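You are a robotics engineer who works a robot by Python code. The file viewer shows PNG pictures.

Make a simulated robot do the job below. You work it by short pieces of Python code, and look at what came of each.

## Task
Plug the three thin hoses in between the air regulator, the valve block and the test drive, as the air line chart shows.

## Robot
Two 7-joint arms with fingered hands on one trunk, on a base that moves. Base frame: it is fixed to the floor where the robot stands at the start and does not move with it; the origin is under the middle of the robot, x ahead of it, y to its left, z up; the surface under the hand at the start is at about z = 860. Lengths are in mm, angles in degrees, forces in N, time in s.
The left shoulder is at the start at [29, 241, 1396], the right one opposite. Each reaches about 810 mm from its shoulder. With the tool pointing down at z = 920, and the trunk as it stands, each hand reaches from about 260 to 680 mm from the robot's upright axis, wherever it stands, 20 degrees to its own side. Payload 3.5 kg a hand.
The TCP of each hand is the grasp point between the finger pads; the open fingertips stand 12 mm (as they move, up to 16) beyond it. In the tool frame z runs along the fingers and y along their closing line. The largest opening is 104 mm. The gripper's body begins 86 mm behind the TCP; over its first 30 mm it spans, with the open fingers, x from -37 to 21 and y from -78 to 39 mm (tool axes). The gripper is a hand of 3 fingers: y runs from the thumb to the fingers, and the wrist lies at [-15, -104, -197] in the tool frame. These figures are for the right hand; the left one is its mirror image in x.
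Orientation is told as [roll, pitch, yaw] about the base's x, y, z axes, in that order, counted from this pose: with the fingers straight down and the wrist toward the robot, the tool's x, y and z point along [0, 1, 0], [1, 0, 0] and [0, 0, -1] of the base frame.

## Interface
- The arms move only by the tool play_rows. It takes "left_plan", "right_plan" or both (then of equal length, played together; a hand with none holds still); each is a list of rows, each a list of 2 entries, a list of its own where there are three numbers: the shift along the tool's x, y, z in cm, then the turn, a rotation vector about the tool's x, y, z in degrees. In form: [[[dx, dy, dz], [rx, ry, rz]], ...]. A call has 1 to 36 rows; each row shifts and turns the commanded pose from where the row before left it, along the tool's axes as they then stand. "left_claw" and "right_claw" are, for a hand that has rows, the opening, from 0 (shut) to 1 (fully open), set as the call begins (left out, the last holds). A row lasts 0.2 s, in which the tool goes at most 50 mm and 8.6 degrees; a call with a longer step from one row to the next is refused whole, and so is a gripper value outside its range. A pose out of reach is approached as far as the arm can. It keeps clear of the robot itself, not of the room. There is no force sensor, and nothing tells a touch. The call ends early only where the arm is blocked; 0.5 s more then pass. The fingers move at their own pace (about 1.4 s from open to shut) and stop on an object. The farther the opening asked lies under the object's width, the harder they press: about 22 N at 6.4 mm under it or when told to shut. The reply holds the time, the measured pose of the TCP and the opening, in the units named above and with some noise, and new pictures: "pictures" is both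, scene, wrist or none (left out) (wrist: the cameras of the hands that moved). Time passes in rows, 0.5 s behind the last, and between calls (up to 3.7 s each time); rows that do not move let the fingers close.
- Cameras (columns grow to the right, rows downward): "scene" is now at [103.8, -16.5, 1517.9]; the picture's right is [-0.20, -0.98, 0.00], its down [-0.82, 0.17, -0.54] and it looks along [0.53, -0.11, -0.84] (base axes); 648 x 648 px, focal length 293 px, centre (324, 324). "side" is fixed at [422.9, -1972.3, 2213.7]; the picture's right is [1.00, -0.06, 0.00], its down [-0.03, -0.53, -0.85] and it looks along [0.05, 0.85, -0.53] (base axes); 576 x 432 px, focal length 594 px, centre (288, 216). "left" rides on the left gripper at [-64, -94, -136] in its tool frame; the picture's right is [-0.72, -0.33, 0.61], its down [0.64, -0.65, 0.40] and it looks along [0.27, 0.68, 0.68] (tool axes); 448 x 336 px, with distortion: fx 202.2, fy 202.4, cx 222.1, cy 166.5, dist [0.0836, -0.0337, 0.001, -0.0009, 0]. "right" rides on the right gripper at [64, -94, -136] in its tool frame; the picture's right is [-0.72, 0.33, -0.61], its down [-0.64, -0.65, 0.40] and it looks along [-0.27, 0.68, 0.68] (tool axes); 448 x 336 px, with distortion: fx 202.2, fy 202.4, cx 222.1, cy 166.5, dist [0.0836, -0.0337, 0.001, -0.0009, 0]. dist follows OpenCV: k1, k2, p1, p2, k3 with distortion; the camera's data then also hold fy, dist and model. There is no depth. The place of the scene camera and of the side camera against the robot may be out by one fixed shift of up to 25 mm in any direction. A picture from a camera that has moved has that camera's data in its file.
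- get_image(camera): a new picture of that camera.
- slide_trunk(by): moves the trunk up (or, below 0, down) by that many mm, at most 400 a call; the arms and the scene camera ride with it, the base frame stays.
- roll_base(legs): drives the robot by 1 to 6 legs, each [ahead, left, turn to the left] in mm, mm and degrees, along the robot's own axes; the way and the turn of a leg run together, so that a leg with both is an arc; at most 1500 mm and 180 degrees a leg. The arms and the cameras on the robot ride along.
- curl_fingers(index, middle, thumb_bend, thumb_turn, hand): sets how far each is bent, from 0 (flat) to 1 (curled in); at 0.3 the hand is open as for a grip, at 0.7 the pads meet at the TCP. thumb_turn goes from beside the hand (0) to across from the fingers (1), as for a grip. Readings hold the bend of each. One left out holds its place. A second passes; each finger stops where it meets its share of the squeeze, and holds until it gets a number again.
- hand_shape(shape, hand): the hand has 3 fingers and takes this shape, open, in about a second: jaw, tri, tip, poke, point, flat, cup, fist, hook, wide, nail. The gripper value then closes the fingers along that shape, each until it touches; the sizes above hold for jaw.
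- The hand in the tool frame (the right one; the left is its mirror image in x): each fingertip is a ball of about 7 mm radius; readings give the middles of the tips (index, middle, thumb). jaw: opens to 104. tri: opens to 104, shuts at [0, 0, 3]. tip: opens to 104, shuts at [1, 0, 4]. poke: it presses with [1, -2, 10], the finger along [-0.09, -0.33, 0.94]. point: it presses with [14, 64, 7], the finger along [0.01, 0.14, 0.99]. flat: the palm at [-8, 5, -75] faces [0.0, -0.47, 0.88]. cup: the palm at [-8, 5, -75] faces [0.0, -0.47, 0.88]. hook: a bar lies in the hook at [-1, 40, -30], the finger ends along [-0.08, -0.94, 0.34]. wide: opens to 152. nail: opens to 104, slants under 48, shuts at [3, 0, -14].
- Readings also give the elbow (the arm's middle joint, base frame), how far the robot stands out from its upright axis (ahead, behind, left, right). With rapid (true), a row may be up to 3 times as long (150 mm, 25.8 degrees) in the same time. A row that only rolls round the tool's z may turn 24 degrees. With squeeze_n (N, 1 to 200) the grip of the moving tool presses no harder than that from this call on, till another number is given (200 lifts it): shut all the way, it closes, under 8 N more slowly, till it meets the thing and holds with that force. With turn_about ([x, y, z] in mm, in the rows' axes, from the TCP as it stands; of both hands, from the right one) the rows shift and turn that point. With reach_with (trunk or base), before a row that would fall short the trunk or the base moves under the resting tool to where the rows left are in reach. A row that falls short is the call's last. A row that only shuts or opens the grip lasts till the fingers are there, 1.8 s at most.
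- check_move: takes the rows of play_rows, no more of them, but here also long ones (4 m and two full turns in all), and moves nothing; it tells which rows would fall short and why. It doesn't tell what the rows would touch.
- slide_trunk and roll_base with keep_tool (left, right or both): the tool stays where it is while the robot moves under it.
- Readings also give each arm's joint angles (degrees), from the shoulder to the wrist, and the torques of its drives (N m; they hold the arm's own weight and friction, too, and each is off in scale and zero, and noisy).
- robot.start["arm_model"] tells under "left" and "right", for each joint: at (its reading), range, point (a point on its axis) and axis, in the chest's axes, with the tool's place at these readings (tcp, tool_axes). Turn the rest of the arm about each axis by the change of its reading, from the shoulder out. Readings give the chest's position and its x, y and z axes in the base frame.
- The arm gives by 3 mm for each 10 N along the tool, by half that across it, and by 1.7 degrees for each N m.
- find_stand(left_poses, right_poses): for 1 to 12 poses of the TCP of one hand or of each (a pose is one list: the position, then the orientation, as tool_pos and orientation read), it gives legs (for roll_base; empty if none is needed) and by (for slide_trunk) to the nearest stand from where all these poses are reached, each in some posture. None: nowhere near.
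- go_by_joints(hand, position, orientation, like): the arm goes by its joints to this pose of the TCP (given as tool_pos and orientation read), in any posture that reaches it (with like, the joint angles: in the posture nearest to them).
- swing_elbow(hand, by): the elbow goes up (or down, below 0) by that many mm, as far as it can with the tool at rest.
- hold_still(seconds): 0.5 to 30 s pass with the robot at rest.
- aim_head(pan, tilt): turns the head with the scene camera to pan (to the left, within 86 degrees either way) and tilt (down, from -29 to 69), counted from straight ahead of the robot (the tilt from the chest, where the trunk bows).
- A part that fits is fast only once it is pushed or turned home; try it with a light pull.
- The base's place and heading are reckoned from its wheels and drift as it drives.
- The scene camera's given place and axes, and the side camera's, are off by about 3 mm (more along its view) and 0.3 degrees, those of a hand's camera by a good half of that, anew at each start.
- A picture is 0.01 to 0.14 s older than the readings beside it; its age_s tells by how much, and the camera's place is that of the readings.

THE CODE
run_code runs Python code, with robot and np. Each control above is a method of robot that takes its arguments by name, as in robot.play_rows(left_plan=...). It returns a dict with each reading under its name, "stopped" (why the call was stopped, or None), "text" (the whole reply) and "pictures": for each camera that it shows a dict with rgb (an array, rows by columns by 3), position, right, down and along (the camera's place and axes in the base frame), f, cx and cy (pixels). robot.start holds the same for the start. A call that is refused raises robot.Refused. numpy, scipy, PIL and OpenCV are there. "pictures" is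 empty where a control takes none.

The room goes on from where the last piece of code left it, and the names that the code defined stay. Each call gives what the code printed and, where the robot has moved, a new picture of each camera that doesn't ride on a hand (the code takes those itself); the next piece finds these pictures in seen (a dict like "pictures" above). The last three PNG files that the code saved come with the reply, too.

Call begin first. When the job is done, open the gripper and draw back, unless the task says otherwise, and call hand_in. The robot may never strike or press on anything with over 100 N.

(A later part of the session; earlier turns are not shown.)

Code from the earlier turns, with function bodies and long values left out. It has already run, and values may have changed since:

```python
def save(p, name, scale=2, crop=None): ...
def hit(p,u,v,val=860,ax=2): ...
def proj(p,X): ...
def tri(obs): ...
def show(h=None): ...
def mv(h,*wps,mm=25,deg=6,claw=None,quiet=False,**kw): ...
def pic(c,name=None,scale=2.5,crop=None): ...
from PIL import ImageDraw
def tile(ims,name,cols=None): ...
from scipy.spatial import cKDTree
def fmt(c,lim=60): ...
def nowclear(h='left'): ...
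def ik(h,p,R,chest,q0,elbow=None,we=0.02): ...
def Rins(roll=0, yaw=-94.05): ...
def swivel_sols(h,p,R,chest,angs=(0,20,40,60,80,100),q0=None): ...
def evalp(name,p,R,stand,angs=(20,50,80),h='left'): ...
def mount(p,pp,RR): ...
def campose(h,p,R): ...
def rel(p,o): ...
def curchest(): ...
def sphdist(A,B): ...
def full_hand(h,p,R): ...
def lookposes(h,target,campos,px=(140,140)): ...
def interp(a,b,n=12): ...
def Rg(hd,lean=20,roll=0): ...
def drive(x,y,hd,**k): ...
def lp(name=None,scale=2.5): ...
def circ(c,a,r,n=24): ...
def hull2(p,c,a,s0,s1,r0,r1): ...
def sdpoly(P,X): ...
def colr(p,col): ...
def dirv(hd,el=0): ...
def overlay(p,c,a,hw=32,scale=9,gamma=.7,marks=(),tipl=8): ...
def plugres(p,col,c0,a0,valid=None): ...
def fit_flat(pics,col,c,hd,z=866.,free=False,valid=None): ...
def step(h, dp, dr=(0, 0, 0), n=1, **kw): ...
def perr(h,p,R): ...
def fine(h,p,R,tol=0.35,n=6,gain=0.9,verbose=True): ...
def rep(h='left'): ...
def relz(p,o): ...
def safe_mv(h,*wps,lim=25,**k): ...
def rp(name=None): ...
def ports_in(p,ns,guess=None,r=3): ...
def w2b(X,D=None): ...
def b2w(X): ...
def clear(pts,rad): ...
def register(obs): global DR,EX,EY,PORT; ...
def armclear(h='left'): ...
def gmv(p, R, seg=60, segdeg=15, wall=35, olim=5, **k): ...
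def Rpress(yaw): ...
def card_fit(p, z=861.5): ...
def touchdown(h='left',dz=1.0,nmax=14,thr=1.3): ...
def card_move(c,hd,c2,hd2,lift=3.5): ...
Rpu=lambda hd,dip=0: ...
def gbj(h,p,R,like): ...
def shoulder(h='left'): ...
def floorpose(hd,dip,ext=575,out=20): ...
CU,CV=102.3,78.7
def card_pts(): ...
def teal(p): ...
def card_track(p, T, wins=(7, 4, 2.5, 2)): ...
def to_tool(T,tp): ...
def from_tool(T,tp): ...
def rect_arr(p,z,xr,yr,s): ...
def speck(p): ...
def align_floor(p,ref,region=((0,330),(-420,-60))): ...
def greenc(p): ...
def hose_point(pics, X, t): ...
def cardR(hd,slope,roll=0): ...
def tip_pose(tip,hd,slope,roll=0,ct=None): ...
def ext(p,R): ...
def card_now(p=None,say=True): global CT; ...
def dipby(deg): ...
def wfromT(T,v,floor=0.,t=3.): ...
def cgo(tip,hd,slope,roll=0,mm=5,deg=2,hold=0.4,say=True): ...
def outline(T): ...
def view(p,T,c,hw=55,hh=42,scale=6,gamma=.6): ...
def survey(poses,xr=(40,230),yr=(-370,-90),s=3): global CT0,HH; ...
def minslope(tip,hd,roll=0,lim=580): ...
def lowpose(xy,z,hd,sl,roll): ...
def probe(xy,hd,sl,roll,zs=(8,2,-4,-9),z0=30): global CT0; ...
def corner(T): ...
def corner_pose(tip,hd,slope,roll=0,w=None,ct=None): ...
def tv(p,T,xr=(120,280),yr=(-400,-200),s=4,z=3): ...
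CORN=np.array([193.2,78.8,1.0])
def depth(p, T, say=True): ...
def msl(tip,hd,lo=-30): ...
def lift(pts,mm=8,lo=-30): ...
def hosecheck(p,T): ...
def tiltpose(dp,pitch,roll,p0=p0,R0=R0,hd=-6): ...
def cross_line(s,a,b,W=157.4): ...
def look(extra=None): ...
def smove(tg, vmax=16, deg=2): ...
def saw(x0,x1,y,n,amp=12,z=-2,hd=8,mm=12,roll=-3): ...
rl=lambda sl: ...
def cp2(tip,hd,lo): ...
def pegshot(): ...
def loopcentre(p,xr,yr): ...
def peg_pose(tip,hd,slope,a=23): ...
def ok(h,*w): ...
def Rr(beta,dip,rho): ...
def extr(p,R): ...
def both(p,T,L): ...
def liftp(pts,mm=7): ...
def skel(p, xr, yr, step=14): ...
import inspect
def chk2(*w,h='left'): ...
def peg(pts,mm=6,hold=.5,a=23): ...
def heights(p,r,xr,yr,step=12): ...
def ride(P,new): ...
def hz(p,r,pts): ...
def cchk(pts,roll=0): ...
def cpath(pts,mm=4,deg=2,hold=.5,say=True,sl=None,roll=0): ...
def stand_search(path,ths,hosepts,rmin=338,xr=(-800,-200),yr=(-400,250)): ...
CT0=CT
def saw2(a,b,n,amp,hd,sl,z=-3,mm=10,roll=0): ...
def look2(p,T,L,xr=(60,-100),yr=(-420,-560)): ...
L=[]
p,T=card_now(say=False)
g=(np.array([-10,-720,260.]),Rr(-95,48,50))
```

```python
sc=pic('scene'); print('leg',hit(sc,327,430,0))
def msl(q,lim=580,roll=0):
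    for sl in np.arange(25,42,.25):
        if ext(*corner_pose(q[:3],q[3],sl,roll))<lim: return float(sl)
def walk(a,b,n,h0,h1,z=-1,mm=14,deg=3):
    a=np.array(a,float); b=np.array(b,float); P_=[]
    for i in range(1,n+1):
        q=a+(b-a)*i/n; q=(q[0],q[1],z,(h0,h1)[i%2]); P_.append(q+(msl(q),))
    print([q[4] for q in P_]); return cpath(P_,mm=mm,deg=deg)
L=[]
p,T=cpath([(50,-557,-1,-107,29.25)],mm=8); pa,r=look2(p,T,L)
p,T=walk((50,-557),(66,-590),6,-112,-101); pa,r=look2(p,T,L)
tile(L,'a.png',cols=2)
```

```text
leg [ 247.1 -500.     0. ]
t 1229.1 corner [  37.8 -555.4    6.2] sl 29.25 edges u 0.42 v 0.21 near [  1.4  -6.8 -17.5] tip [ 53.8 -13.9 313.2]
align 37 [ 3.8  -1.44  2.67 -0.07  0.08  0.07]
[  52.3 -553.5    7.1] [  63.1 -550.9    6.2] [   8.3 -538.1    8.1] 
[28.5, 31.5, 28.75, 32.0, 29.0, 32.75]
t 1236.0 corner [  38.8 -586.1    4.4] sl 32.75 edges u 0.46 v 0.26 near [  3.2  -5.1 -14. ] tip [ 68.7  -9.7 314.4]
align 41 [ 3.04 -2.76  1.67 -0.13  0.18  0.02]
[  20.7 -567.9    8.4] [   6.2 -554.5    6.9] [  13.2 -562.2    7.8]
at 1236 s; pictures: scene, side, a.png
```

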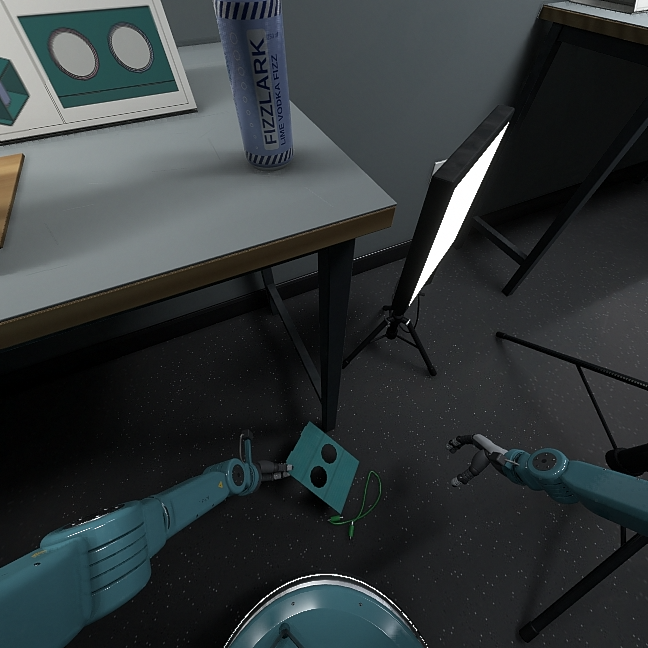

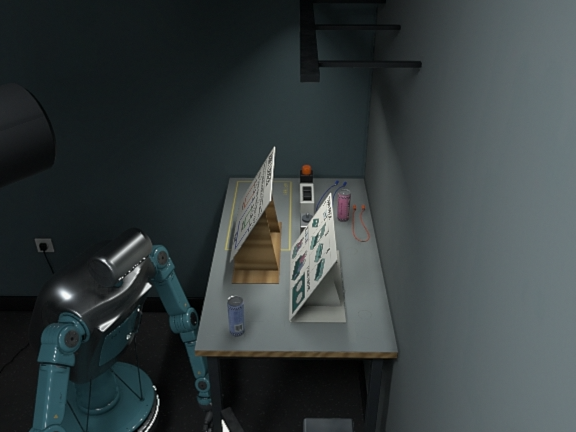

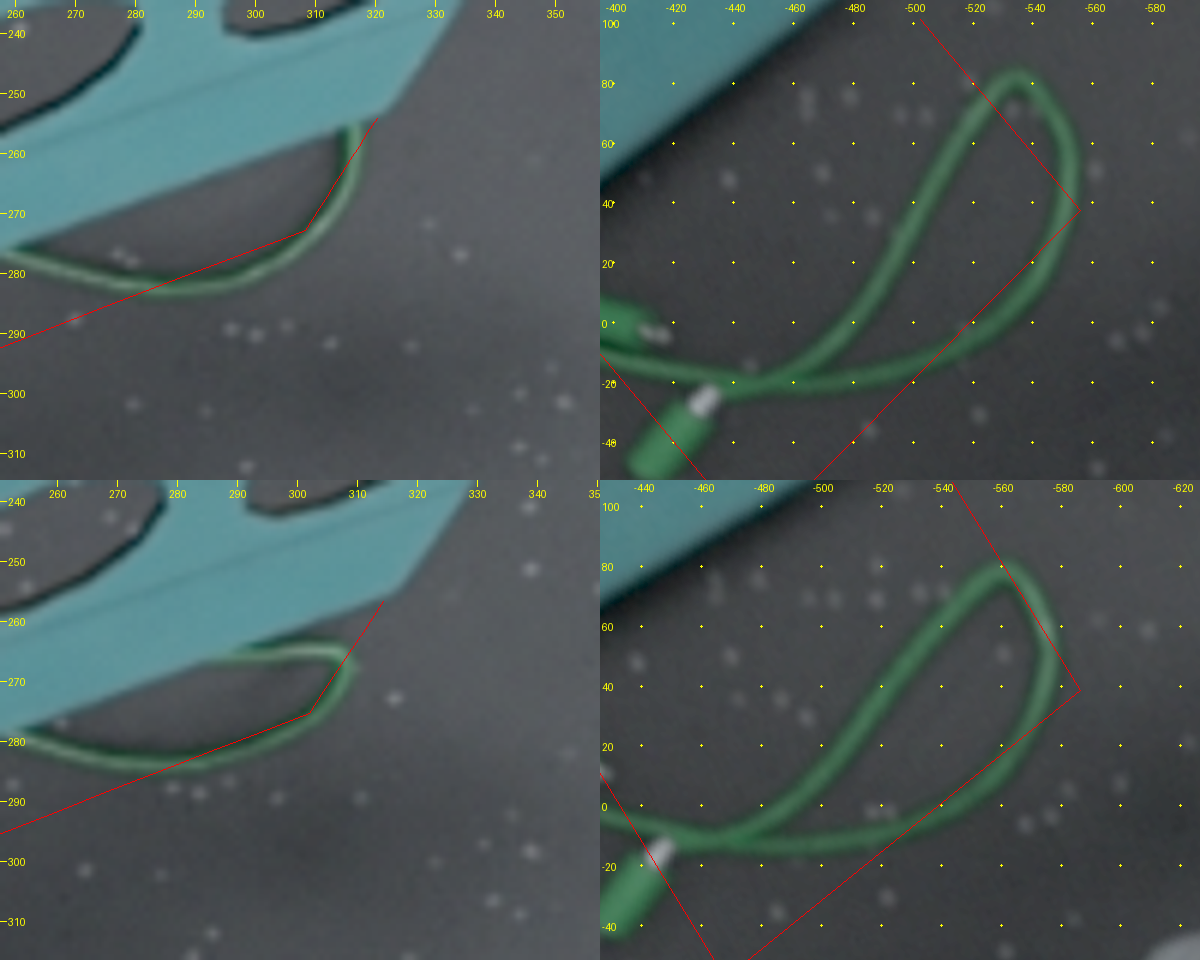

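```python
def trace(p,r,X0,t0,n,step=8):
    X=np.array(X0,float); t=np.array(t0,float); t/=np.linalg.norm(t); out=[]
    for i in range(n):
        for k in range(2): X,n_,res=hose_point([p,r],X,t)
        if out: d=X-out[-1]; t=.3*t+.7*d/np.linalg.norm(d); t/=np.linalg.norm(t)
        out.append(X.copy()); print(np.round(X,1),n_,'card',np.round(T[1].T@(X-corner(T)),1)); X=X+t*step
    return np.array(out)
A=trace(pa,r,(10,-559,7.5),(.7,-.7,0),10)
print(T[1])
```

```text
[   9.9 -559.1    7.2] 2 card [  8.2 -38.6  -3.9]
[  15.9 -564.4    8.1] 2 card [  5.7 -31.2  -2. ]
[  22.4 -569.1    8.8] 2 card [  2.6 -23.9  -0.6]
[  29.5 -572.9    9.6] 2 card [ -1.4 -16.8   0.3]
[  36.9 -576.1   10.5] 2 card [ -6.  -10.2   0.9]
[  44.7 -578.3   11.5] 2 card [-11.3  -4.1   1.1]
[  53.  -578.5   13. ] 2 card [-18.2   0.8   0.6]
[  61.2 -576.5   14.9] 2 card [-26.2   3.8  -0.6]
[  68.6 -573.2   16.5] 1 card [-34.2   5.5  -2.4]
[  76.1 -570.6   18.1] 0 card [-41.7   7.7  -3.9]
[[-0.8  0.6 -0.2]
 [-0.5 -0.7 -0.5]
 [-0.5 -0.3  0.9]]
at 1236 s; pictures: none, as the robot has not moved
```

```python
RG=Rr(-150,36,32); tgt=np.array([-5,-565,172.]); print('extr',round(extr(tgt,RG)))
g=(tgt-100*RG[:,2]+[0,-10,0],RG); print(g[0],chk2(g,(tgt,RG),h='right'))
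mv('right',g,mm=22,deg=5,claw=.55,quiet=True); show('right')
r=rp(); save(r,'b.png',scale=2)
for q in [(42,-586,0,-115),(38,-588,50,-114),(32,-590,120,-113),(26,-592,200,-112),(22,-592,270,-112),(20,-592,320,-112)]:
    (pp,RR),sl=cp2(q[:3],q[3],-20); print(q,sl,rl(sl),pp, 'left edge',pp+RR@(CT0[0]+CT0[1]@[-CU,CV,0]),'far right',pp+RR@(CT0[0]+CT0[1]@(CORN*[1,-1,1])))
```

```text
extr 576
[ -75.1 -615.5  230.8] OK
right [-73.3, -615.5, 230.6] [49.3, 25.8, -80.1] w 57.8 q [-2.5, 6.3, 4.6, 65.2, 126.6, -14.6, -39.1] elb [-343.8, -511.3, 622.3]
 base [-274.8, -239.9, -25.3] chest [-123.6, -310.7, 906.1] [0.7931, -0.3823, -0.4742] out [504.0, 240.0, 318.0, 363.0] t 1239.1
(42, -586, 0, -115) 33.25 -6.65 [ 157.5 -341.4  170.4] left edge [ 262.5 -437.5  129. ] far right [ -61.1 -479.7   53.9]
(38, -588, 50, -114) 25.25 -5.050000000000001 [ 157.9 -322.2  181.1] left edge [ 262.  -423.   149.5] far right [ -63.7 -475.4   92.5]
(32, -590, 120, -113) 15.75 -3.1500000000000004 [ 154.3 -306.   201.3] left edge [ 258.1 -410.3  182.6] far right [ -69.1 -472.2  147.4]
(26, -592, 200, -112) 6.0 -1.2000000000000002 [ 147.  -297.4  227.8] left edge [ 251.5 -402.5  223.4] far right [ -75.7 -472.1  210.6]
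(22, -592, 270, -112) -1.75 0.17500000000000002 [ 143.4 -296.7  254.6] left edge [ 247.9 -401.7  261.4] far right [ -79.5 -471.5  267.3]
(20, -592, 320, -112) -7.25 0.7250000000000001 [ 140.4 -299.4  274.1] left edge [ 245.2 -403.4  287.8] far right [ -81.8 -472.2  308.9]
at 1239 s; pictures: scene, side, b.png
```

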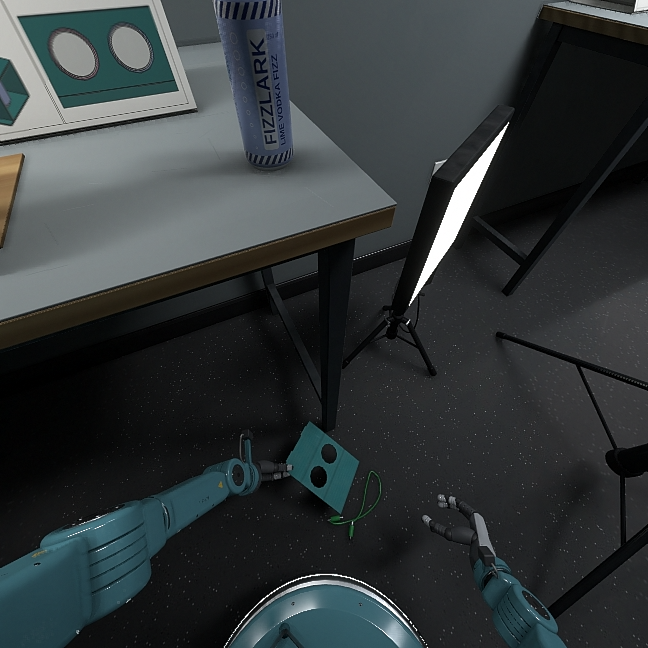

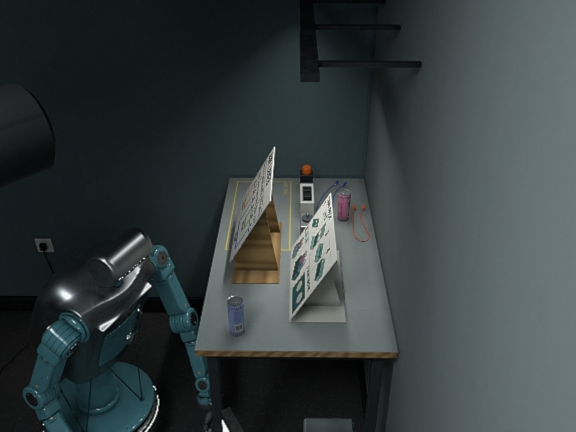

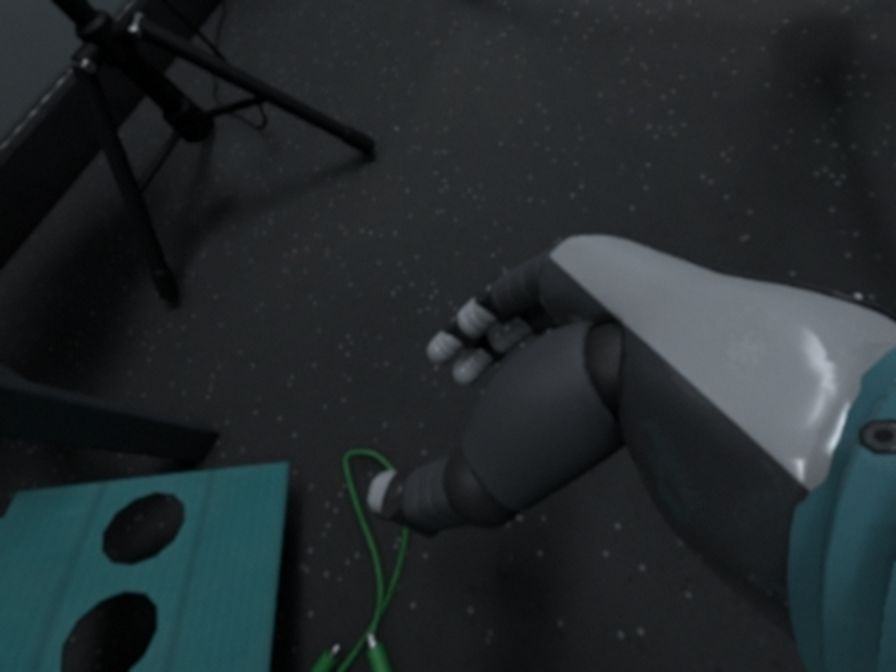

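```python
print('leg corners',hit(r,109,217,0),hit(r,100,231,0))
p,T=card_now(say=False); O=[T[0]+T[1]@q for q in ([-CU,CV,0],CORN)]; print(O)
def seat(L,p,T):
    r=rp(); sc=pic('scene'); c=corner(T)
    L+=[view(p,T,c,hw=60,hh=48,scale=5),view(r,T,c,hw=75,hh=60,scale=4),view(sc,T,c,hw=50,hh=40,scale=6)]; return r,sc
L=[]
p,T=liftp([(48,-588,8,-113),(38,-590,50,-112),(30,-592,100,-111)],mm=6); r,sc=seat(L,p,T)
tile(L,'a.png',cols=3)
```

```text
leg corners [ 245.5 -526.5    0. ] [ 247.2 -493.3    0. ]
[array([ 263.5, -448.8,  138.6]), array([  38.9, -586.2,    4.3])]
[np.float64(31.5), np.float64(24.5), np.float64(17.5)]
1241.7 corner [  23.3 -581.1   75.1] tip [ 49.4  23.6 314.9]
at 1242 s; pictures: scene, side, a.png
```

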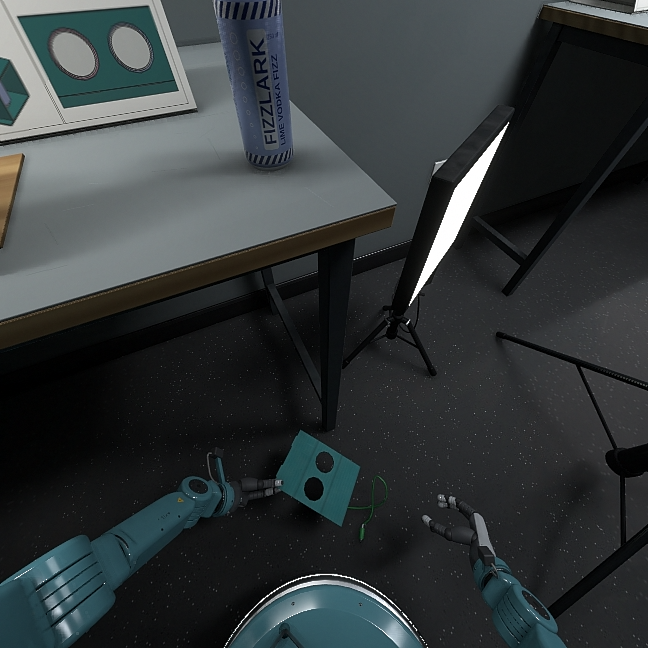

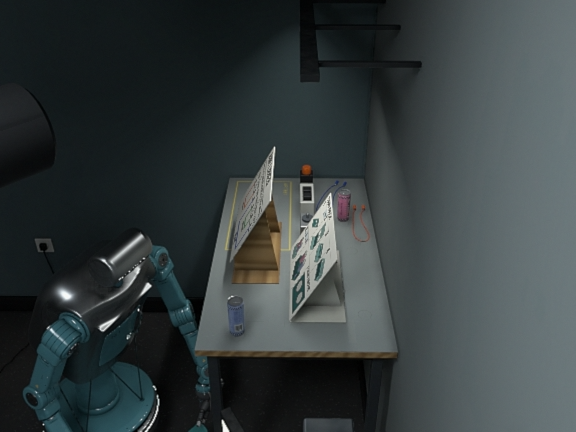

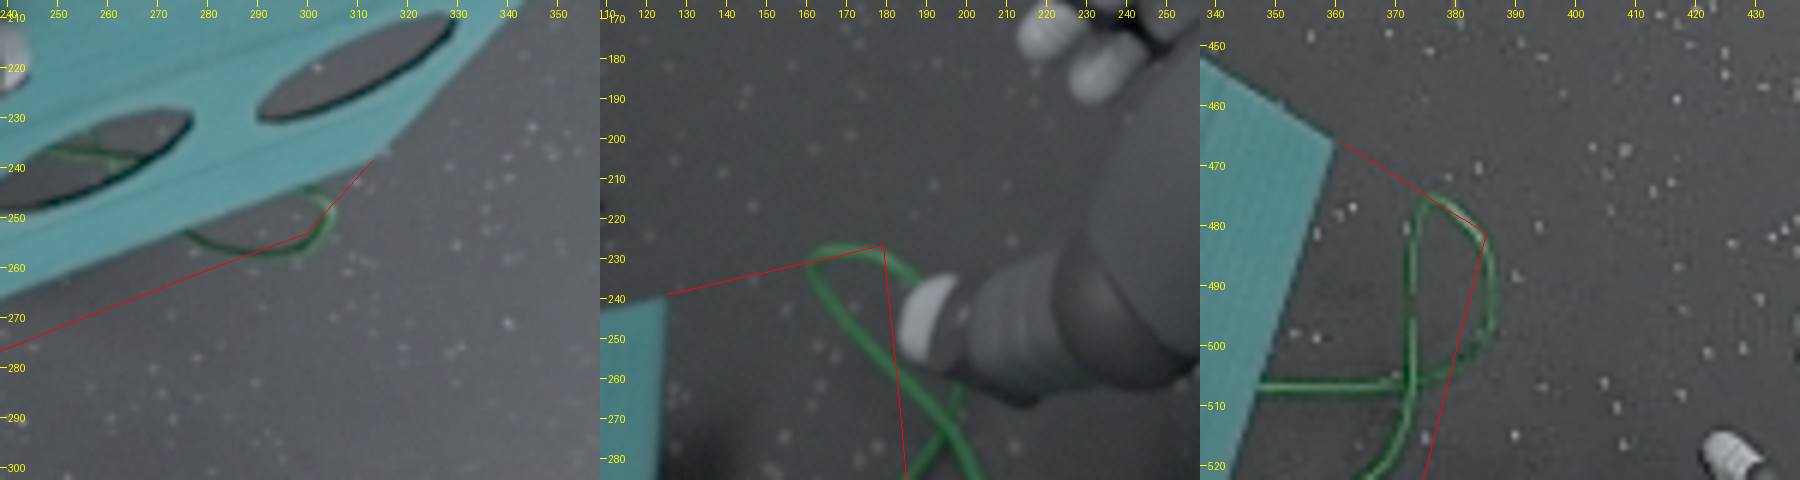

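```python
pa=align_floor(p,r,((-150,230),(-800,-450)))
K,_=tri([(pa,(300,244)),(r,(160.5,229))]) if False else (None,None)
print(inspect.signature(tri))
L=[view(pa,T,corner(T),hw=32,hh=26,scale=12),view(r,T,corner(T),hw=32,hh=26,scale=12)]
tile(L,'a.png')
A=trace(pa,r,corner(T)+[3,5,3],(.9,.3,.2),6,step=6)
A=trace(pa,r,corner(T)+[-3,3,0],(-.9,.1,-.3),3,step=6)
```

```text
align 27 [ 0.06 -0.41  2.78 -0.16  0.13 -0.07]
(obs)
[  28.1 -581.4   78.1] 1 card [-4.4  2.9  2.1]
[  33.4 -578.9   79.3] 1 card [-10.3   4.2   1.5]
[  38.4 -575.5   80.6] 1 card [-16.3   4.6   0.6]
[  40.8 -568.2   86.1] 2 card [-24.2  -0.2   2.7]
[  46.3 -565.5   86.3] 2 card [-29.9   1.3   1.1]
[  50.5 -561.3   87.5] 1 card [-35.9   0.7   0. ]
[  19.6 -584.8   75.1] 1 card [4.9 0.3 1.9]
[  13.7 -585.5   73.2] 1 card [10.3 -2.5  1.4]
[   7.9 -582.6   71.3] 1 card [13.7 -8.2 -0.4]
at 1242 s; pictures: a.png
```

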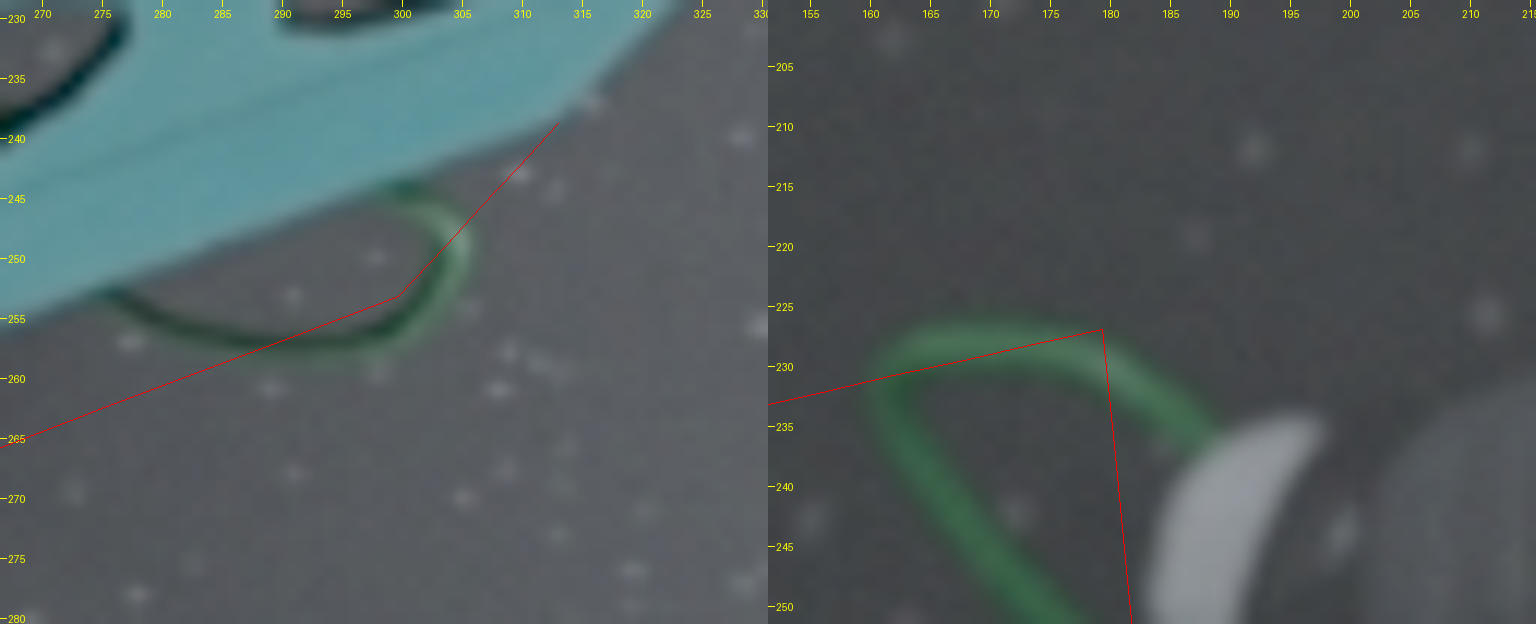

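```python
def curve3(a,ca,b,cb,zr=(0,400)):
    # points of curve ca (pixels in a) matched on the polyline cb in b
    cb=np.array(cb,float); D=np.concatenate([np.linspace(cb[i],cb[i+1],30) for i in range(len(cb)-1)]); t=cKDTree(D); out=[]
    for uv in ca:
        zs=np.arange(zr[0],zr[1],.25); X=np.array([hit(a,uv[0],uv[1],z) for z in zs]); d,_=t.query(proj(b,X))
        ks=[k for k in range(1,len(d)-1) if d[k]<=d[k-1] and d[k]<d[k+1] and d[k]<.8]
        out.append([X[k] for k in ks])
    return out
cl=[(275,252.6),(280,255.2),(285,256.8),(290,257.5),(295,257.5),(298,256.8),(300.5,255.3),(302.5,252.8),(304.2,249.8),(304.3,247.8),(303.3,246),(301.5,244.7),(299,243.8)]
cr=[(161.8,231),(163.5,228.6),(167,227.7),(171,227.5),(175,228.2),(179,230),(183,232.8),(187,235.7)]
for uv,X in zip(cr,curve3(r,cr,pa,cl,(30,120))): print(uv,[(np.round(x,1).tolist(),np.round(T[1].T@(x-corner(T)),1).tolist()) for x in X])
```

```text
(161.8, 231) [([52.8, -559.6, 82.2], [-36.7, 1.8, -5.8]), ([48.6, -560.4, 89.0], [-35.4, -1.4, 1.5])]
(163.5, 228.6) [([51.1, -564.1, 83.5], [-33.3, 3.8, -2.8])]
(167, 227.7) [([48.9, -567.1, 78.5], [-28.2, 5.5, -6.0]), ([45.8, -567.6, 83.8], [-27.4, 3.0, -0.4])]
(171, 227.5) [([45.9, -569.4, 72.0], [-22.4, 6.4, -10.7]), ([39.3, -570.5, 83.5], [-20.9, 1.0, 1.4])]
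(175, 228.2) [([41.7, -570.6, 66.0], [-16.5, 5.5, -15.1]), ([32.1, -572.1, 83.5], [-14.5, -2.4, 3.2])]
(179, 230) [([24.4, -572.3, 82.8], [-8.5, -7.1, 3.8])]
(183, 232.8) [([17.2, -570.9, 80.0], [-2.9, -12.4, 2.0])]
(187, 235.7) [([10.5, -569.2, 76.0], [2.5, -17.2, -1.1])]
at 1242 s; pictures: none, as the robot has not moved
```

```python
L=[]
p,T=liftp([(28,-594,150,-111),(26,-596,200,-111)],mm=5); r,sc=seat(L,p,T)
tile(L,'a.png',cols=3); save(r,'b.png',scale=2)
```

```text
[np.float64(11.5), np.float64(5.75)]
1245.0 corner [  19.  -582.1  142. ] tip [ 53.2  53.7 309.6]
at 1246 s; pictures: scene, side, a.png, b.png
```

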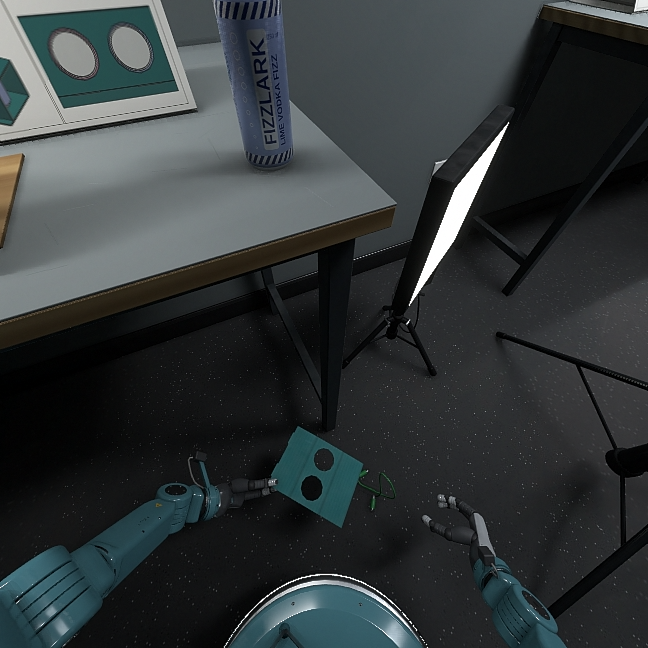

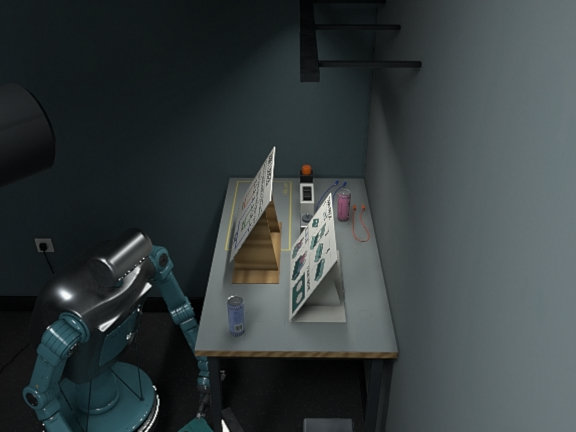

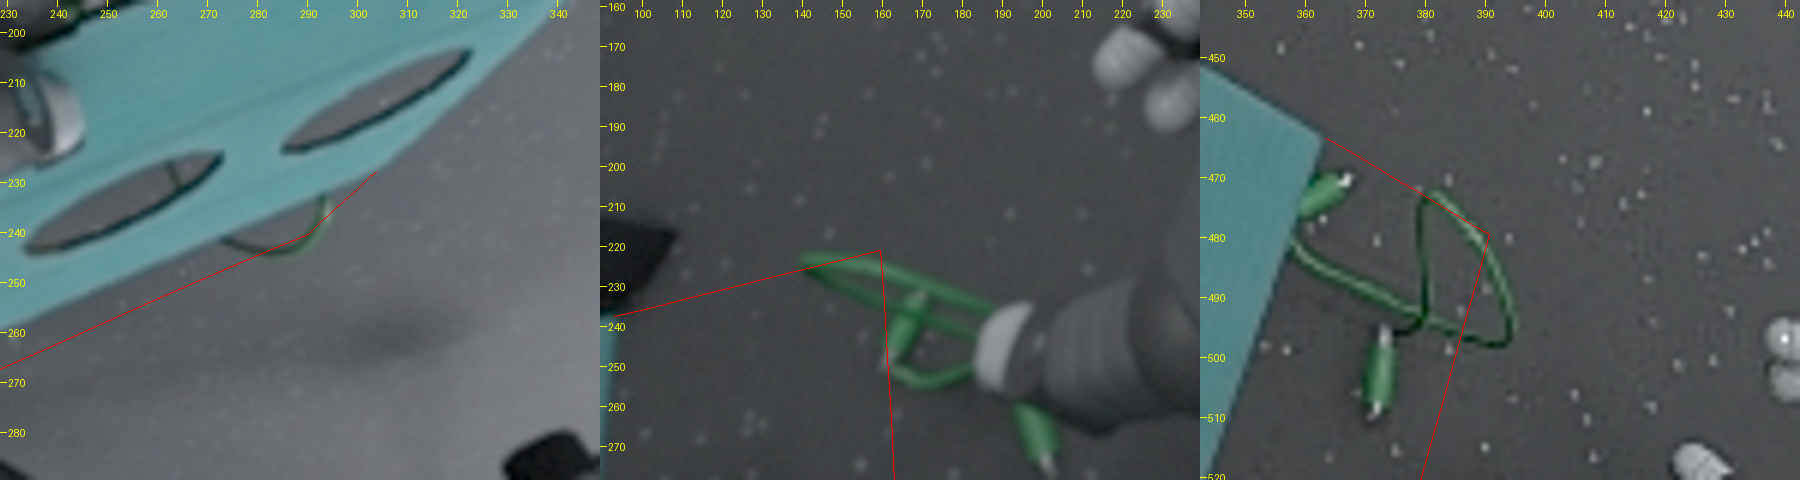

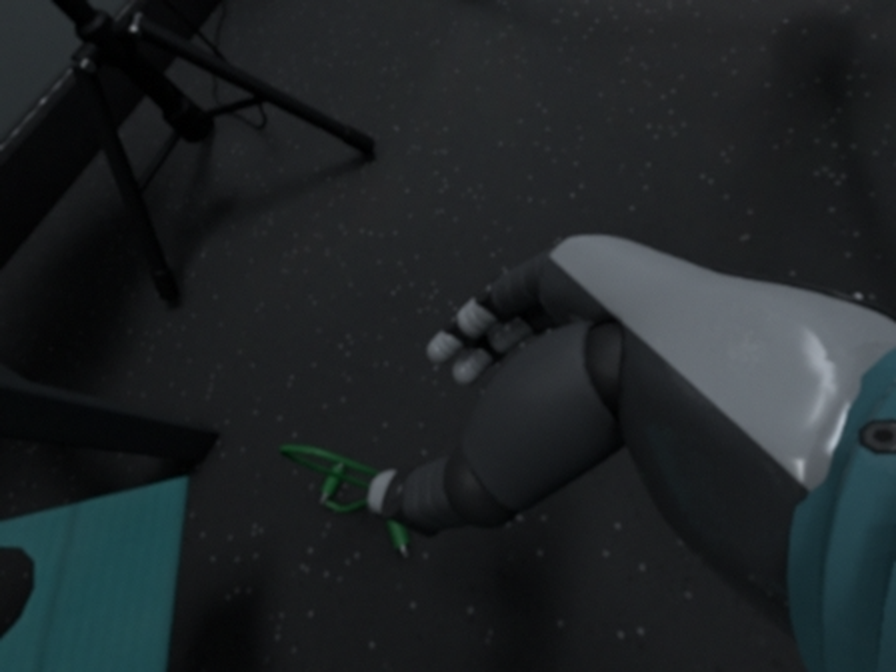

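```python
pa=align_floor(p,r,((-150,230),(-800,-450)))
L=[view(pa,T,corner(T)+[-15,0,-10],hw=32,hh=26,scale=10),view(r,T,corner(T),hw=40,hh=32,scale=8),view(sc,T,corner(T)+[0,10,-30],hw=32,hh=26,scale=10)]
tile(L,'a.png')
print(r['position'],pa['position'],sc['position'])
for nm,q in (('card far-right',[CU,-CV,0]),('card far-left',[CU,CV,0])): X=T[0]+T[1]@q; print(nm,X,proj(sc,X),proj(r,X))
```

```text
align 28 [ 0.96 -0.11  2.24 -0.17  0.29  0.  ]
[-138.1 -599.8  393.7] [ 233.6 -193.7  332.7] [   6.8 -372.5 1013.1]
card far-right [ -12.  -407.3  181.3] [341.  529.3] [ 75.2 417.4]
card far-left [  87.8 -528.2  167. ] [363.7 463.5] [ 93.2 237.7]
at 1246 s; pictures: a.png
```

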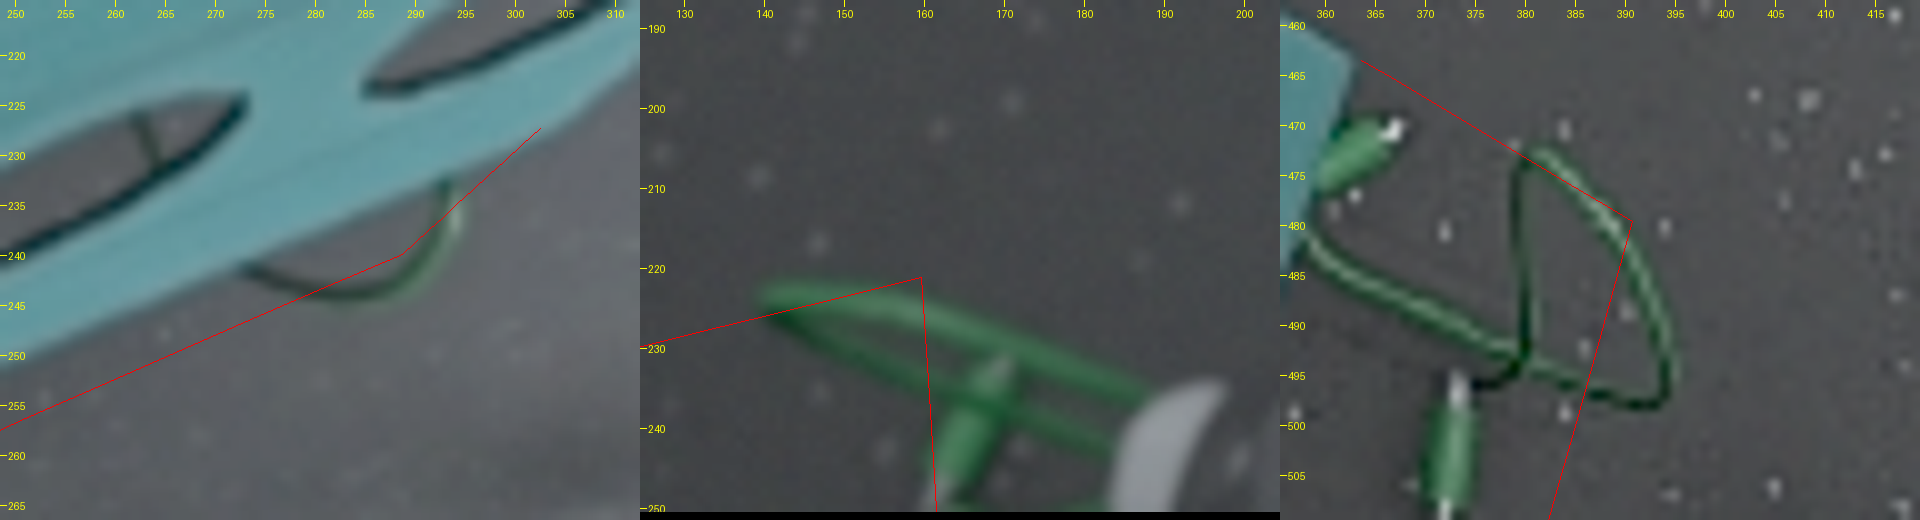

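```python
cr=[(140,223.5),(150,223.7),(160,226),(170,229.5),(180,233.5),(188,236.3),(200,241)]
cs=[(381+1,472.5),(385+1,476),(389+1,480.5),(392+1,486),(394+1,492),(394.5+1,496),(392+1,498),(386+1,496),(380+1,493.5)]
cl=[(293,232.5),(294,237),(291,241.5),(287,243.7),(283,244),(278,243),(273,241.3)]
f=lambda X:[(np.round(x,1).tolist(),np.round(T[1].T@(x-corner(T)),0).tolist()) for x in X]
for uv,X in zip(cl,curve3(pa,cl,r,cr,(40,200))): print('L',uv,f(X))
for uv,X in zip(cs,curve3(sc,cs,r,cr,(40,200))): print('S',uv,f(X))
print(corner(T),T[1])
```

```text
L (293, 232.5) [([48.6, -564.9, 144.0], [-33.0, 5.0, -7.0])]
L (294, 237) [([45.1, -565.1, 151.8], [-32.0, 3.0, 1.0])]
L (291, 241.5) [([31.7, -569.6, 152.2], [-20.0, -3.0, 5.0])]
L (287, 243.7) [([19.6, -572.3, 149.0], [-8.0, -8.0, 4.0])]
L (283, 244) [([10.6, -573.0, 143.8], [1.0, -13.0, 1.0])]
L (278, 243) [([0.8, -573.3, 135.0], [11.0, -18.0, -6.0])]
L (273, 241.3) [([-8.6, -573.4, 124.8], [21.0, -23.0, -14.0])]
S (382, 472.5) [([49.5, -564.9, 146.5], [-34.0, 6.0, -5.0]), ([49.4, -564.7, 147.2], [-35.0, 5.0, -4.0])]
S (386, 476) [([37.5, -568.4, 153.2], [-25.0, 0.0, 4.0]), ([37.5, -568.1, 154.5], [-26.0, -0.0, 5.0]), ([37.4, -567.9, 155.2], [-26.0, -0.0, 6.0]), ([37.4, -567.6, 156.5], [-27.0, -1.0, 7.0]), ([37.4, -567.5, 157.0], [-27.0, -1.0, 8.0]), ([37.3, -567.4, 157.8], [-27.0, -1.0, 8.0]), ([37.3, -567.3, 158.2], [-27.0, -1.0, 9.0]), ([37.3, -567.1, 159.0], [-28.0, -2.0, 9.0]), ([37.3, -567.0, 159.5], [-28.0, -2.0, 10.0]), ([37.2, -566.8, 160.2], [-28.0, -2.0, 11.0]), ([37.2, -566.7, 160.8], [-28.0, -2.0, 11.0]), ([37.2, -566.5, 161.5], [-28.0, -2.0, 12.0]), ([37.2, -566.4, 162.0], [-29.0, -2.0, 12.0]), ([37.2, -566.3, 162.5], [-29.0, -3.0, 13.0])]
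S (390, 480.5) [([24.0, -571.5, 155.5], [-14.0, -6.0, 9.0]), ([24.0, -571.4, 156.2], [-14.0, -6.0, 10.0]), ([24.0, -571.2, 156.8], [-14.0, -7.0, 10.0]), ([24.0, -571.1, 157.5], [-15.0, -7.0, 11.0])]
S (393, 486) [([10.0, -573.3, 148.0], [-0.0, -13.0, 5.0]), ([10.0, -573.1, 148.8], [-0.0, -13.0, 6.0])]
S (395, 492) [([-3.8, -573.5, 134.5], [14.0, -20.0, -6.0]), ([-3.8, -573.3, 135.0], [14.0, -21.0, -5.0])]
S (395.5, 496) [([-12.3, -573.5, 117.0], [26.0, -24.0, -21.0]), ([-12.3, -573.3, 118.0], [25.0, -24.0, -20.0]), ([-12.3, -573.0, 119.0], [25.0, -25.0, -19.0])]
S (393, 498) [([-14.0, -571.6, 86.2], [35.0, -24.0, -50.0]), ([-13.9, -571.3, 87.5], [34.0, -24.0, -49.0])]
S (387, 496) [([-3.2, -567.3, 47.2], [35.0, -17.0, -90.0])]
S (381, 493.5) []
[  19.  -582.1  142. ] [[-0.8  0.6 -0.2]
 [-0.6 -0.8 -0.2]
 [-0.3 -0.1  1. ]]
at 1246 s; pictures: none, as the robot has not moved
```

```python
L=[]
p,T=liftp([(24,-598,232,-111),(22,-600,262,-111)],mm=3.5); r=rp(); sc=pic('scene')
pa=align_floor(p,r,((-150,230),(-800,-450)))
L=[view(pa,T,corner(T)+[-15,0,-10],hw=32,hh=26,scale=10),view(r,T,corner(T)+[-10,0,-10],hw=53,hh=43,scale=6),view(sc,T,corner(T)+[0,10,-30],hw=32,hh=26,scale=10)]
tile(L,'a.png')
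```

```text
[np.float64(2.25), np.float64(-1.25)]
1247.6 corner [  12.6 -586.9  176.7] tip [ 55.4  80.2 302.2]
align 48 [ 1.05 -0.1   3.67 -0.04  0.29  0.12]
at 1248 s; pictures: scene, side, a.png
```

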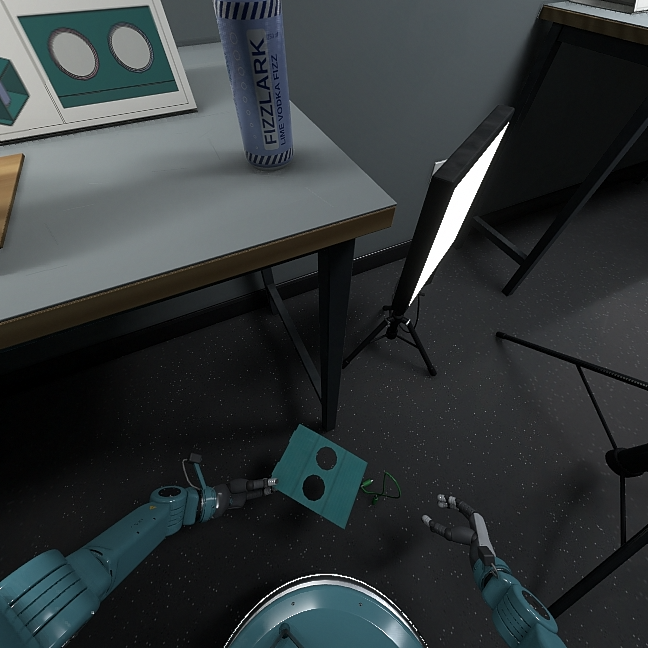

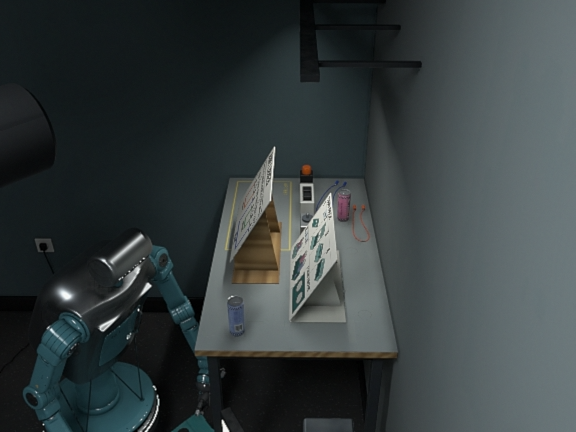

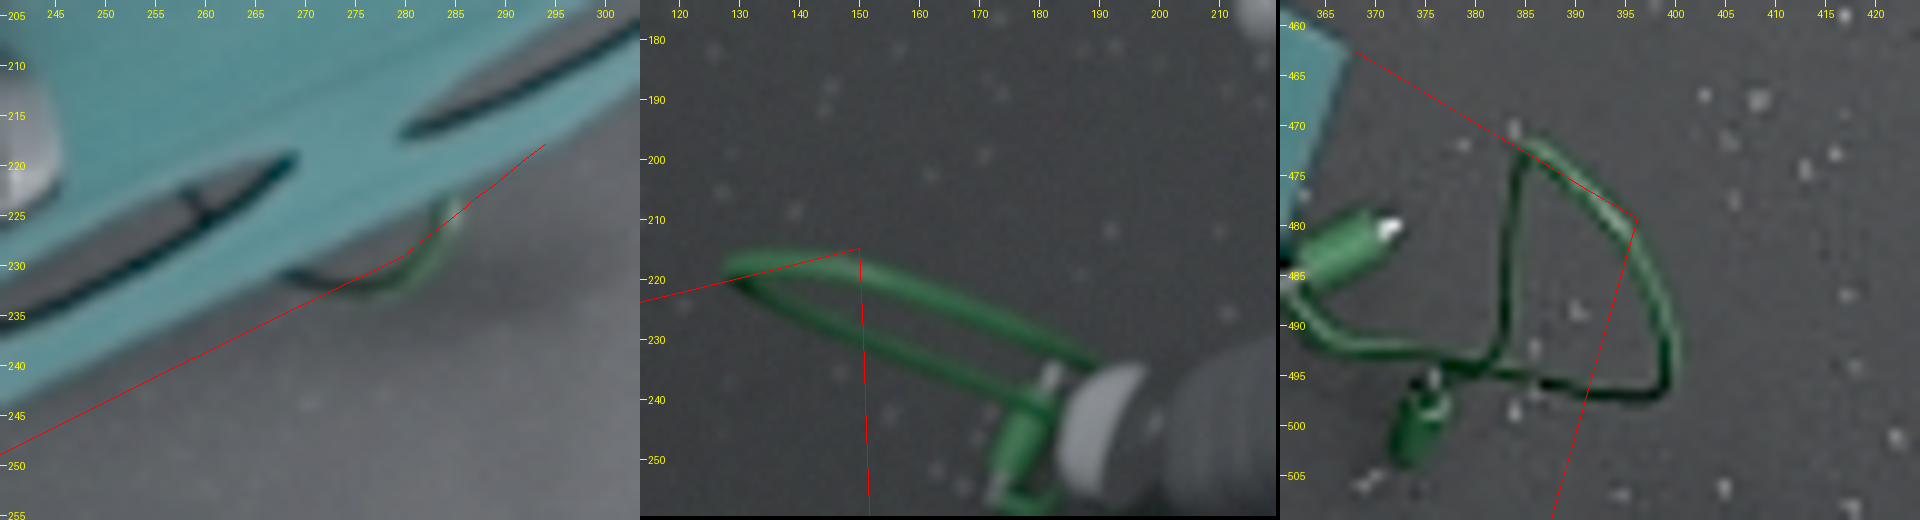

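```python
cr=[(128,218),(136,216.7),(145,217.3),(155,220),(170,226),(180,230.3),(190,234.5),(205,241)]
cs=np.array([(385.5,472),(390,475.5),(395,480.5),(398,486),(399.8,492),(399.6,495.5),(397.5,497.3),(391,496.7),(385,495.5)])+[1,0]
cl=[(284.5,223.5),(284.5,226),(282,229.5),(279,232),(275,232.6),(271,231.8),(268,230.7)]
for uv,X in zip(cl,curve3(pa,cl,r,cr,(60,220))): print('L',uv,f(X)[:1])
for uv,X in zip(cs,curve3(sc,cs,r,cr,(60,220))): print('S',uv,f(X)[:1])
```

```text
L (284.5, 223.5) [([41.9, -568.9, 181.0], [-34.0, 4.0, -5.0])]
L (284.5, 226) [([38.2, -570.1, 184.2], [-31.0, 2.0, -1.0])]
L (282, 229.5) [([26.0, -575.5, 184.0], [-19.0, -1.0, 2.0])]
L (279, 232) [([15.4, -578.0, 182.8], [-9.0, -6.0, 3.0])]
L (275, 232.6) [([5.4, -579.5, 177.5], [1.0, -10.0, 0.0])]
L (271, 231.8) [([-2.1, -579.3, 170.5], [8.0, -15.0, -5.0])]
L (268, 230.7) [([-7.3, -579.2, 164.2], [14.0, -18.0, -10.0])]
S [386.5 472. ] [([44.7, -574.0, 156.2], [-27.0, 11.0, -28.0])]
S [391.  475.5] [([31.9, -574.6, 179.0], [-23.0, 2.0, -4.0])]
S [396.  480.5] [([16.7, -578.1, 185.8], [-11.0, -5.0, 6.0])]
S [399. 486.] [([3.3, -579.7, 178.8], [2.0, -12.0, 2.0])]
S [400.8 492. ] [([-9.9, -579.4, 166.0], [16.0, -19.0, -8.0])]
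S [400.6 495.5] [([-16.5, -578.6, 149.2], [25.0, -23.0, -23.0])]
S [398.5 497.3] [([-18.1, -577.2, 124.8], [31.0, -23.0, -47.0])]
S [392.  496.7] [([-10.5, -573.6, 73.2], [37.0, -18.0, -99.0])]
S [386.  495.5] []
at 1248 s; pictures: none, as the robot has not moved
```

```python
HC=np.array([(41.9,-569,181),(26,-575.5,184),(15.4,-578,183),(5.4,-579.5,178),(-2.1,-579.3,171),(-8.5,-579.3,165),(-16.5,-578.6,149),(-18.1,-577.2,125),(-10.5,-573.6,73)])
HD=np.concatenate([np.linspace(a,b,10) for a,b in zip(HC[:-1],HC[1:])])
def card_d(X,T):
    q=T[1].T@(X-T[0]); d=np.array([max(q[0]-CORN[0],0),max(abs(q[1])-CORN[1],0),q[2]]); return np.linalg.norm(d)
def digits(w):
    h=w/2+7
    return [((0,-h,3),8),((0,-h-5,-15),10),((0,-36,-40),14),((0,-42,-75),23),((-10,-35,-112),36),((64,-94,-136),22),((6,h,4),8),((-11,h,4),8),((7,h+8,-15),10),((-12,h+8,-15),10),((7,42,-38),11),((-12,42,-38),11)]
for be,dip,rho in [(-170,48,25),(-160,48,25),(-150,48,25),(-160,52,15),(-160,44,35),(-175,52,15)]:
    R_=Rr(be,dip,rho)
    for hp in (np.array([-13,-579,157.]),np.array([-16,-578.6,150.])):
        tg=hp+5*R_[:,2]
        cd=[round(min(card_d(tg-s_*R_[:,2]+R_@c,T) for s_ in (0,15,30,50))-rr) for c,rr in digits(38)]
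        hd_=[round(np.min(np.linalg.norm(HD-(tg+R_@c),axis=1))-rr-2.5) for c,rr in digits(38)]
        print(be,dip,rho,round(extr(tg,R_)),'card',cd,'hose',min(hd_),'tangent',np.round(R_.T@[.5,0,.87],2),'shut',[round(card_d(tg+R_@c,T)-rr) for c,rr in digits(4)][0:9:2])
```

```text
-170 48 25 583 card [1, -4, 3, 25, 46, 112, 31, 43, 36, 48, 51, 60] hose 11 tangent [ 0.9 -0.3 -0.3] shut [16, 3, 46, 21, 23]
-170 48 25 590 card [5, 0, 0, 21, 42, 105, 37, 49, 41, 53, 54, 63] hose 11 tangent [ 0.9 -0.3 -0.3] shut [24, 0, 42, 28, 28]
-160 48 25 581 card [2, -3, 7, 30, 54, 114, 28, 41, 32, 46, 47, 57] hose 12 tangent [ 0.9 -0.2 -0.3] shut [16, 7, 54, 20, 21]
-160 48 25 587 card [9, 4, 5, 27, 51, 108, 34, 47, 37, 51, 49, 61] hose 12 tangent [ 0.9 -0.2 -0.3] shut [24, 5, 51, 27, 26]
-150 48 25 580 card [4, 0, 12, 36, 61, 117, 25, 39, 28, 43, 43, 54] hose 12 tangent [ 0.9 -0.2 -0.4] shut [17, 12, 61, 19, 18]
-150 48 25 586 card [11, 6, 11, 33, 58, 111, 31, 45, 33, 48, 45, 57] hose 12 tangent [ 0.9 -0.2 -0.4] shut [24, 11, 58, 26, 24]
-160 52 15 584 card [6, 1, 6, 29, 53, 105, 24, 38, 27, 42, 41, 53] hose 14 tangent [ 0.9 -0.1 -0.4] shut [18, 6, 53, 19, 17]
-160 52 15 591 card [11, 7, 6, 25, 50, 99, 29, 44, 31, 47, 43, 56] hose 14 tangent [ 0.9 -0.1 -0.4] shut [26, 6, 50, 26, 22]
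-160 44 35 576 card [-1, -7, 9, 33, 55, 123, 32, 44, 37, 49, 52, 61] hose 8 tangent [ 0.9 -0.4 -0.3] shut [15, 9, 55, 21, 24]
-160 44 35 583 card [6, 0, 7, 29, 52, 116, 38, 50, 42, 55, 55, 65] hose 8 tangent [ 0.9 -0.4 -0.3] shut [22, 7, 52, 28, 29]
-175 52 15 589 card [0, -3, -1, 21, 42, 100, 29, 41, 33, 46, 48, 57] hose 13 tangent [ 0.9 -0.2 -0.4] shut [18, -1, 42, 20, 21]
-175 52 15 595 card [5, -1, -4, 16, 38, 94, 34, 47, 37, 51, 50, 60] hose 14 tangent [ 0.9 -0.2 -0.4] shut [25, -4, 38, 27, 25]
at 1248 s; pictures: none, as the robot has not moved
```

```python
hp=np.array([-14.5,-579,154.])
for be,dip,rho in [(-140,50,27),(-140,47,35),(-130,48,32),(-145,50,30)]:
    R_=Rr(be,dip,rho); tg=hp+5*R_[:,2]
    cd=[round(min(card_d(tg-s_*R_[:,2]+R_@c,T) for s_ in (0,15,30,50))-rr) for c,rr in digits(30)]
    hd_=[round(np.min(np.linalg.norm(HD-(tg+R_@c),axis=1))-rr-2.5) for c,rr in digits(30)]
    print(be,dip,rho,round(extr(tg,R_)),'card',cd,'hose',min(hd_),'tangent',np.round(R_.T@[.42,0,.9],2),chk2((tg-45*R_[:,2],R_),(tg,R_),h='right'))
RG=Rr(-140,48,33); tg=hp+5*RG[:,2]; print(extr(tg,RG))
mv('right',(tg-70*RG[:,2]+[-8,-8,0],RG),(tg-36*RG[:,2],RG),mm=9,deg=3,claw=.29,quiet=True); show('right')
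p,T=card_now(say=False); r=rp(); sc=pic('scene'); print(corner(T))
def mark(im,p,c,hw,hh,scale,P_,col):
    m=proj(p,c); x0,y0=int(round(m[0]-hw)),int(round(m[1]-hh)); d=ImageDraw.Draw(im)
    for q in proj(p,np.array(P_)): u,v=(q-[x0,y0]+.5)*scale; d.ellipse([u-2,v-2,u+2,v+2],fill=col)
    return im
L=[mark(view(q,T,hp,hw=h_,hh=int(h_*.8),scale=s_),q,hp,h_,int(h_*.8),s_,list(HC)+[tg],'yellow') for q,h_,s_ in((p,40,8),(r,80,4),(sc,40,8))]
tile(L,'a.png')
```

```text
-140 50 27 578 card [11, 7, 16, 39, 65, 117, 23, 38, 24, 41, 39, 52] hose 9 tangent [ 0.9 -0.1 -0.5] OK
-140 47 35 575 card [8, 4, 16, 40, 66, 123, 26, 41, 29, 44, 44, 56] hose 6 tangent [ 0.8 -0.3 -0.4] OK
-130 48 32 578 card [12, 9, 20, 44, 70, 123, 22, 38, 23, 40, 37, 50] hose 8 tangent [ 0.8 -0.1 -0.5] OK
-145 50 30 575 card [8, 4, 12, 36, 62, 117, 26, 40, 28, 43, 43, 55] hose 8 tangent [ 0.8 -0.2 -0.5] OK
574.9522469860947
right [-30.8, -592.1, 177.0] [36.9, 21.7, -76.0] w 30.9 q [9.7, 3.8, -2.1, 52.4, 114.8, -4.2, -40.4] elb [-284.6, -522.8, 600.3]
 base [-274.8, -239.9, -25.3] chest [-123.7, -310.7, 906.1] [0.7931, -0.3823, -0.4741] out [452.0, 240.0, 380.0, 313.0] t 1250.5
[   7.9 -582.8  174.8]
at 1250 s; pictures: scene, side, a.png
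```

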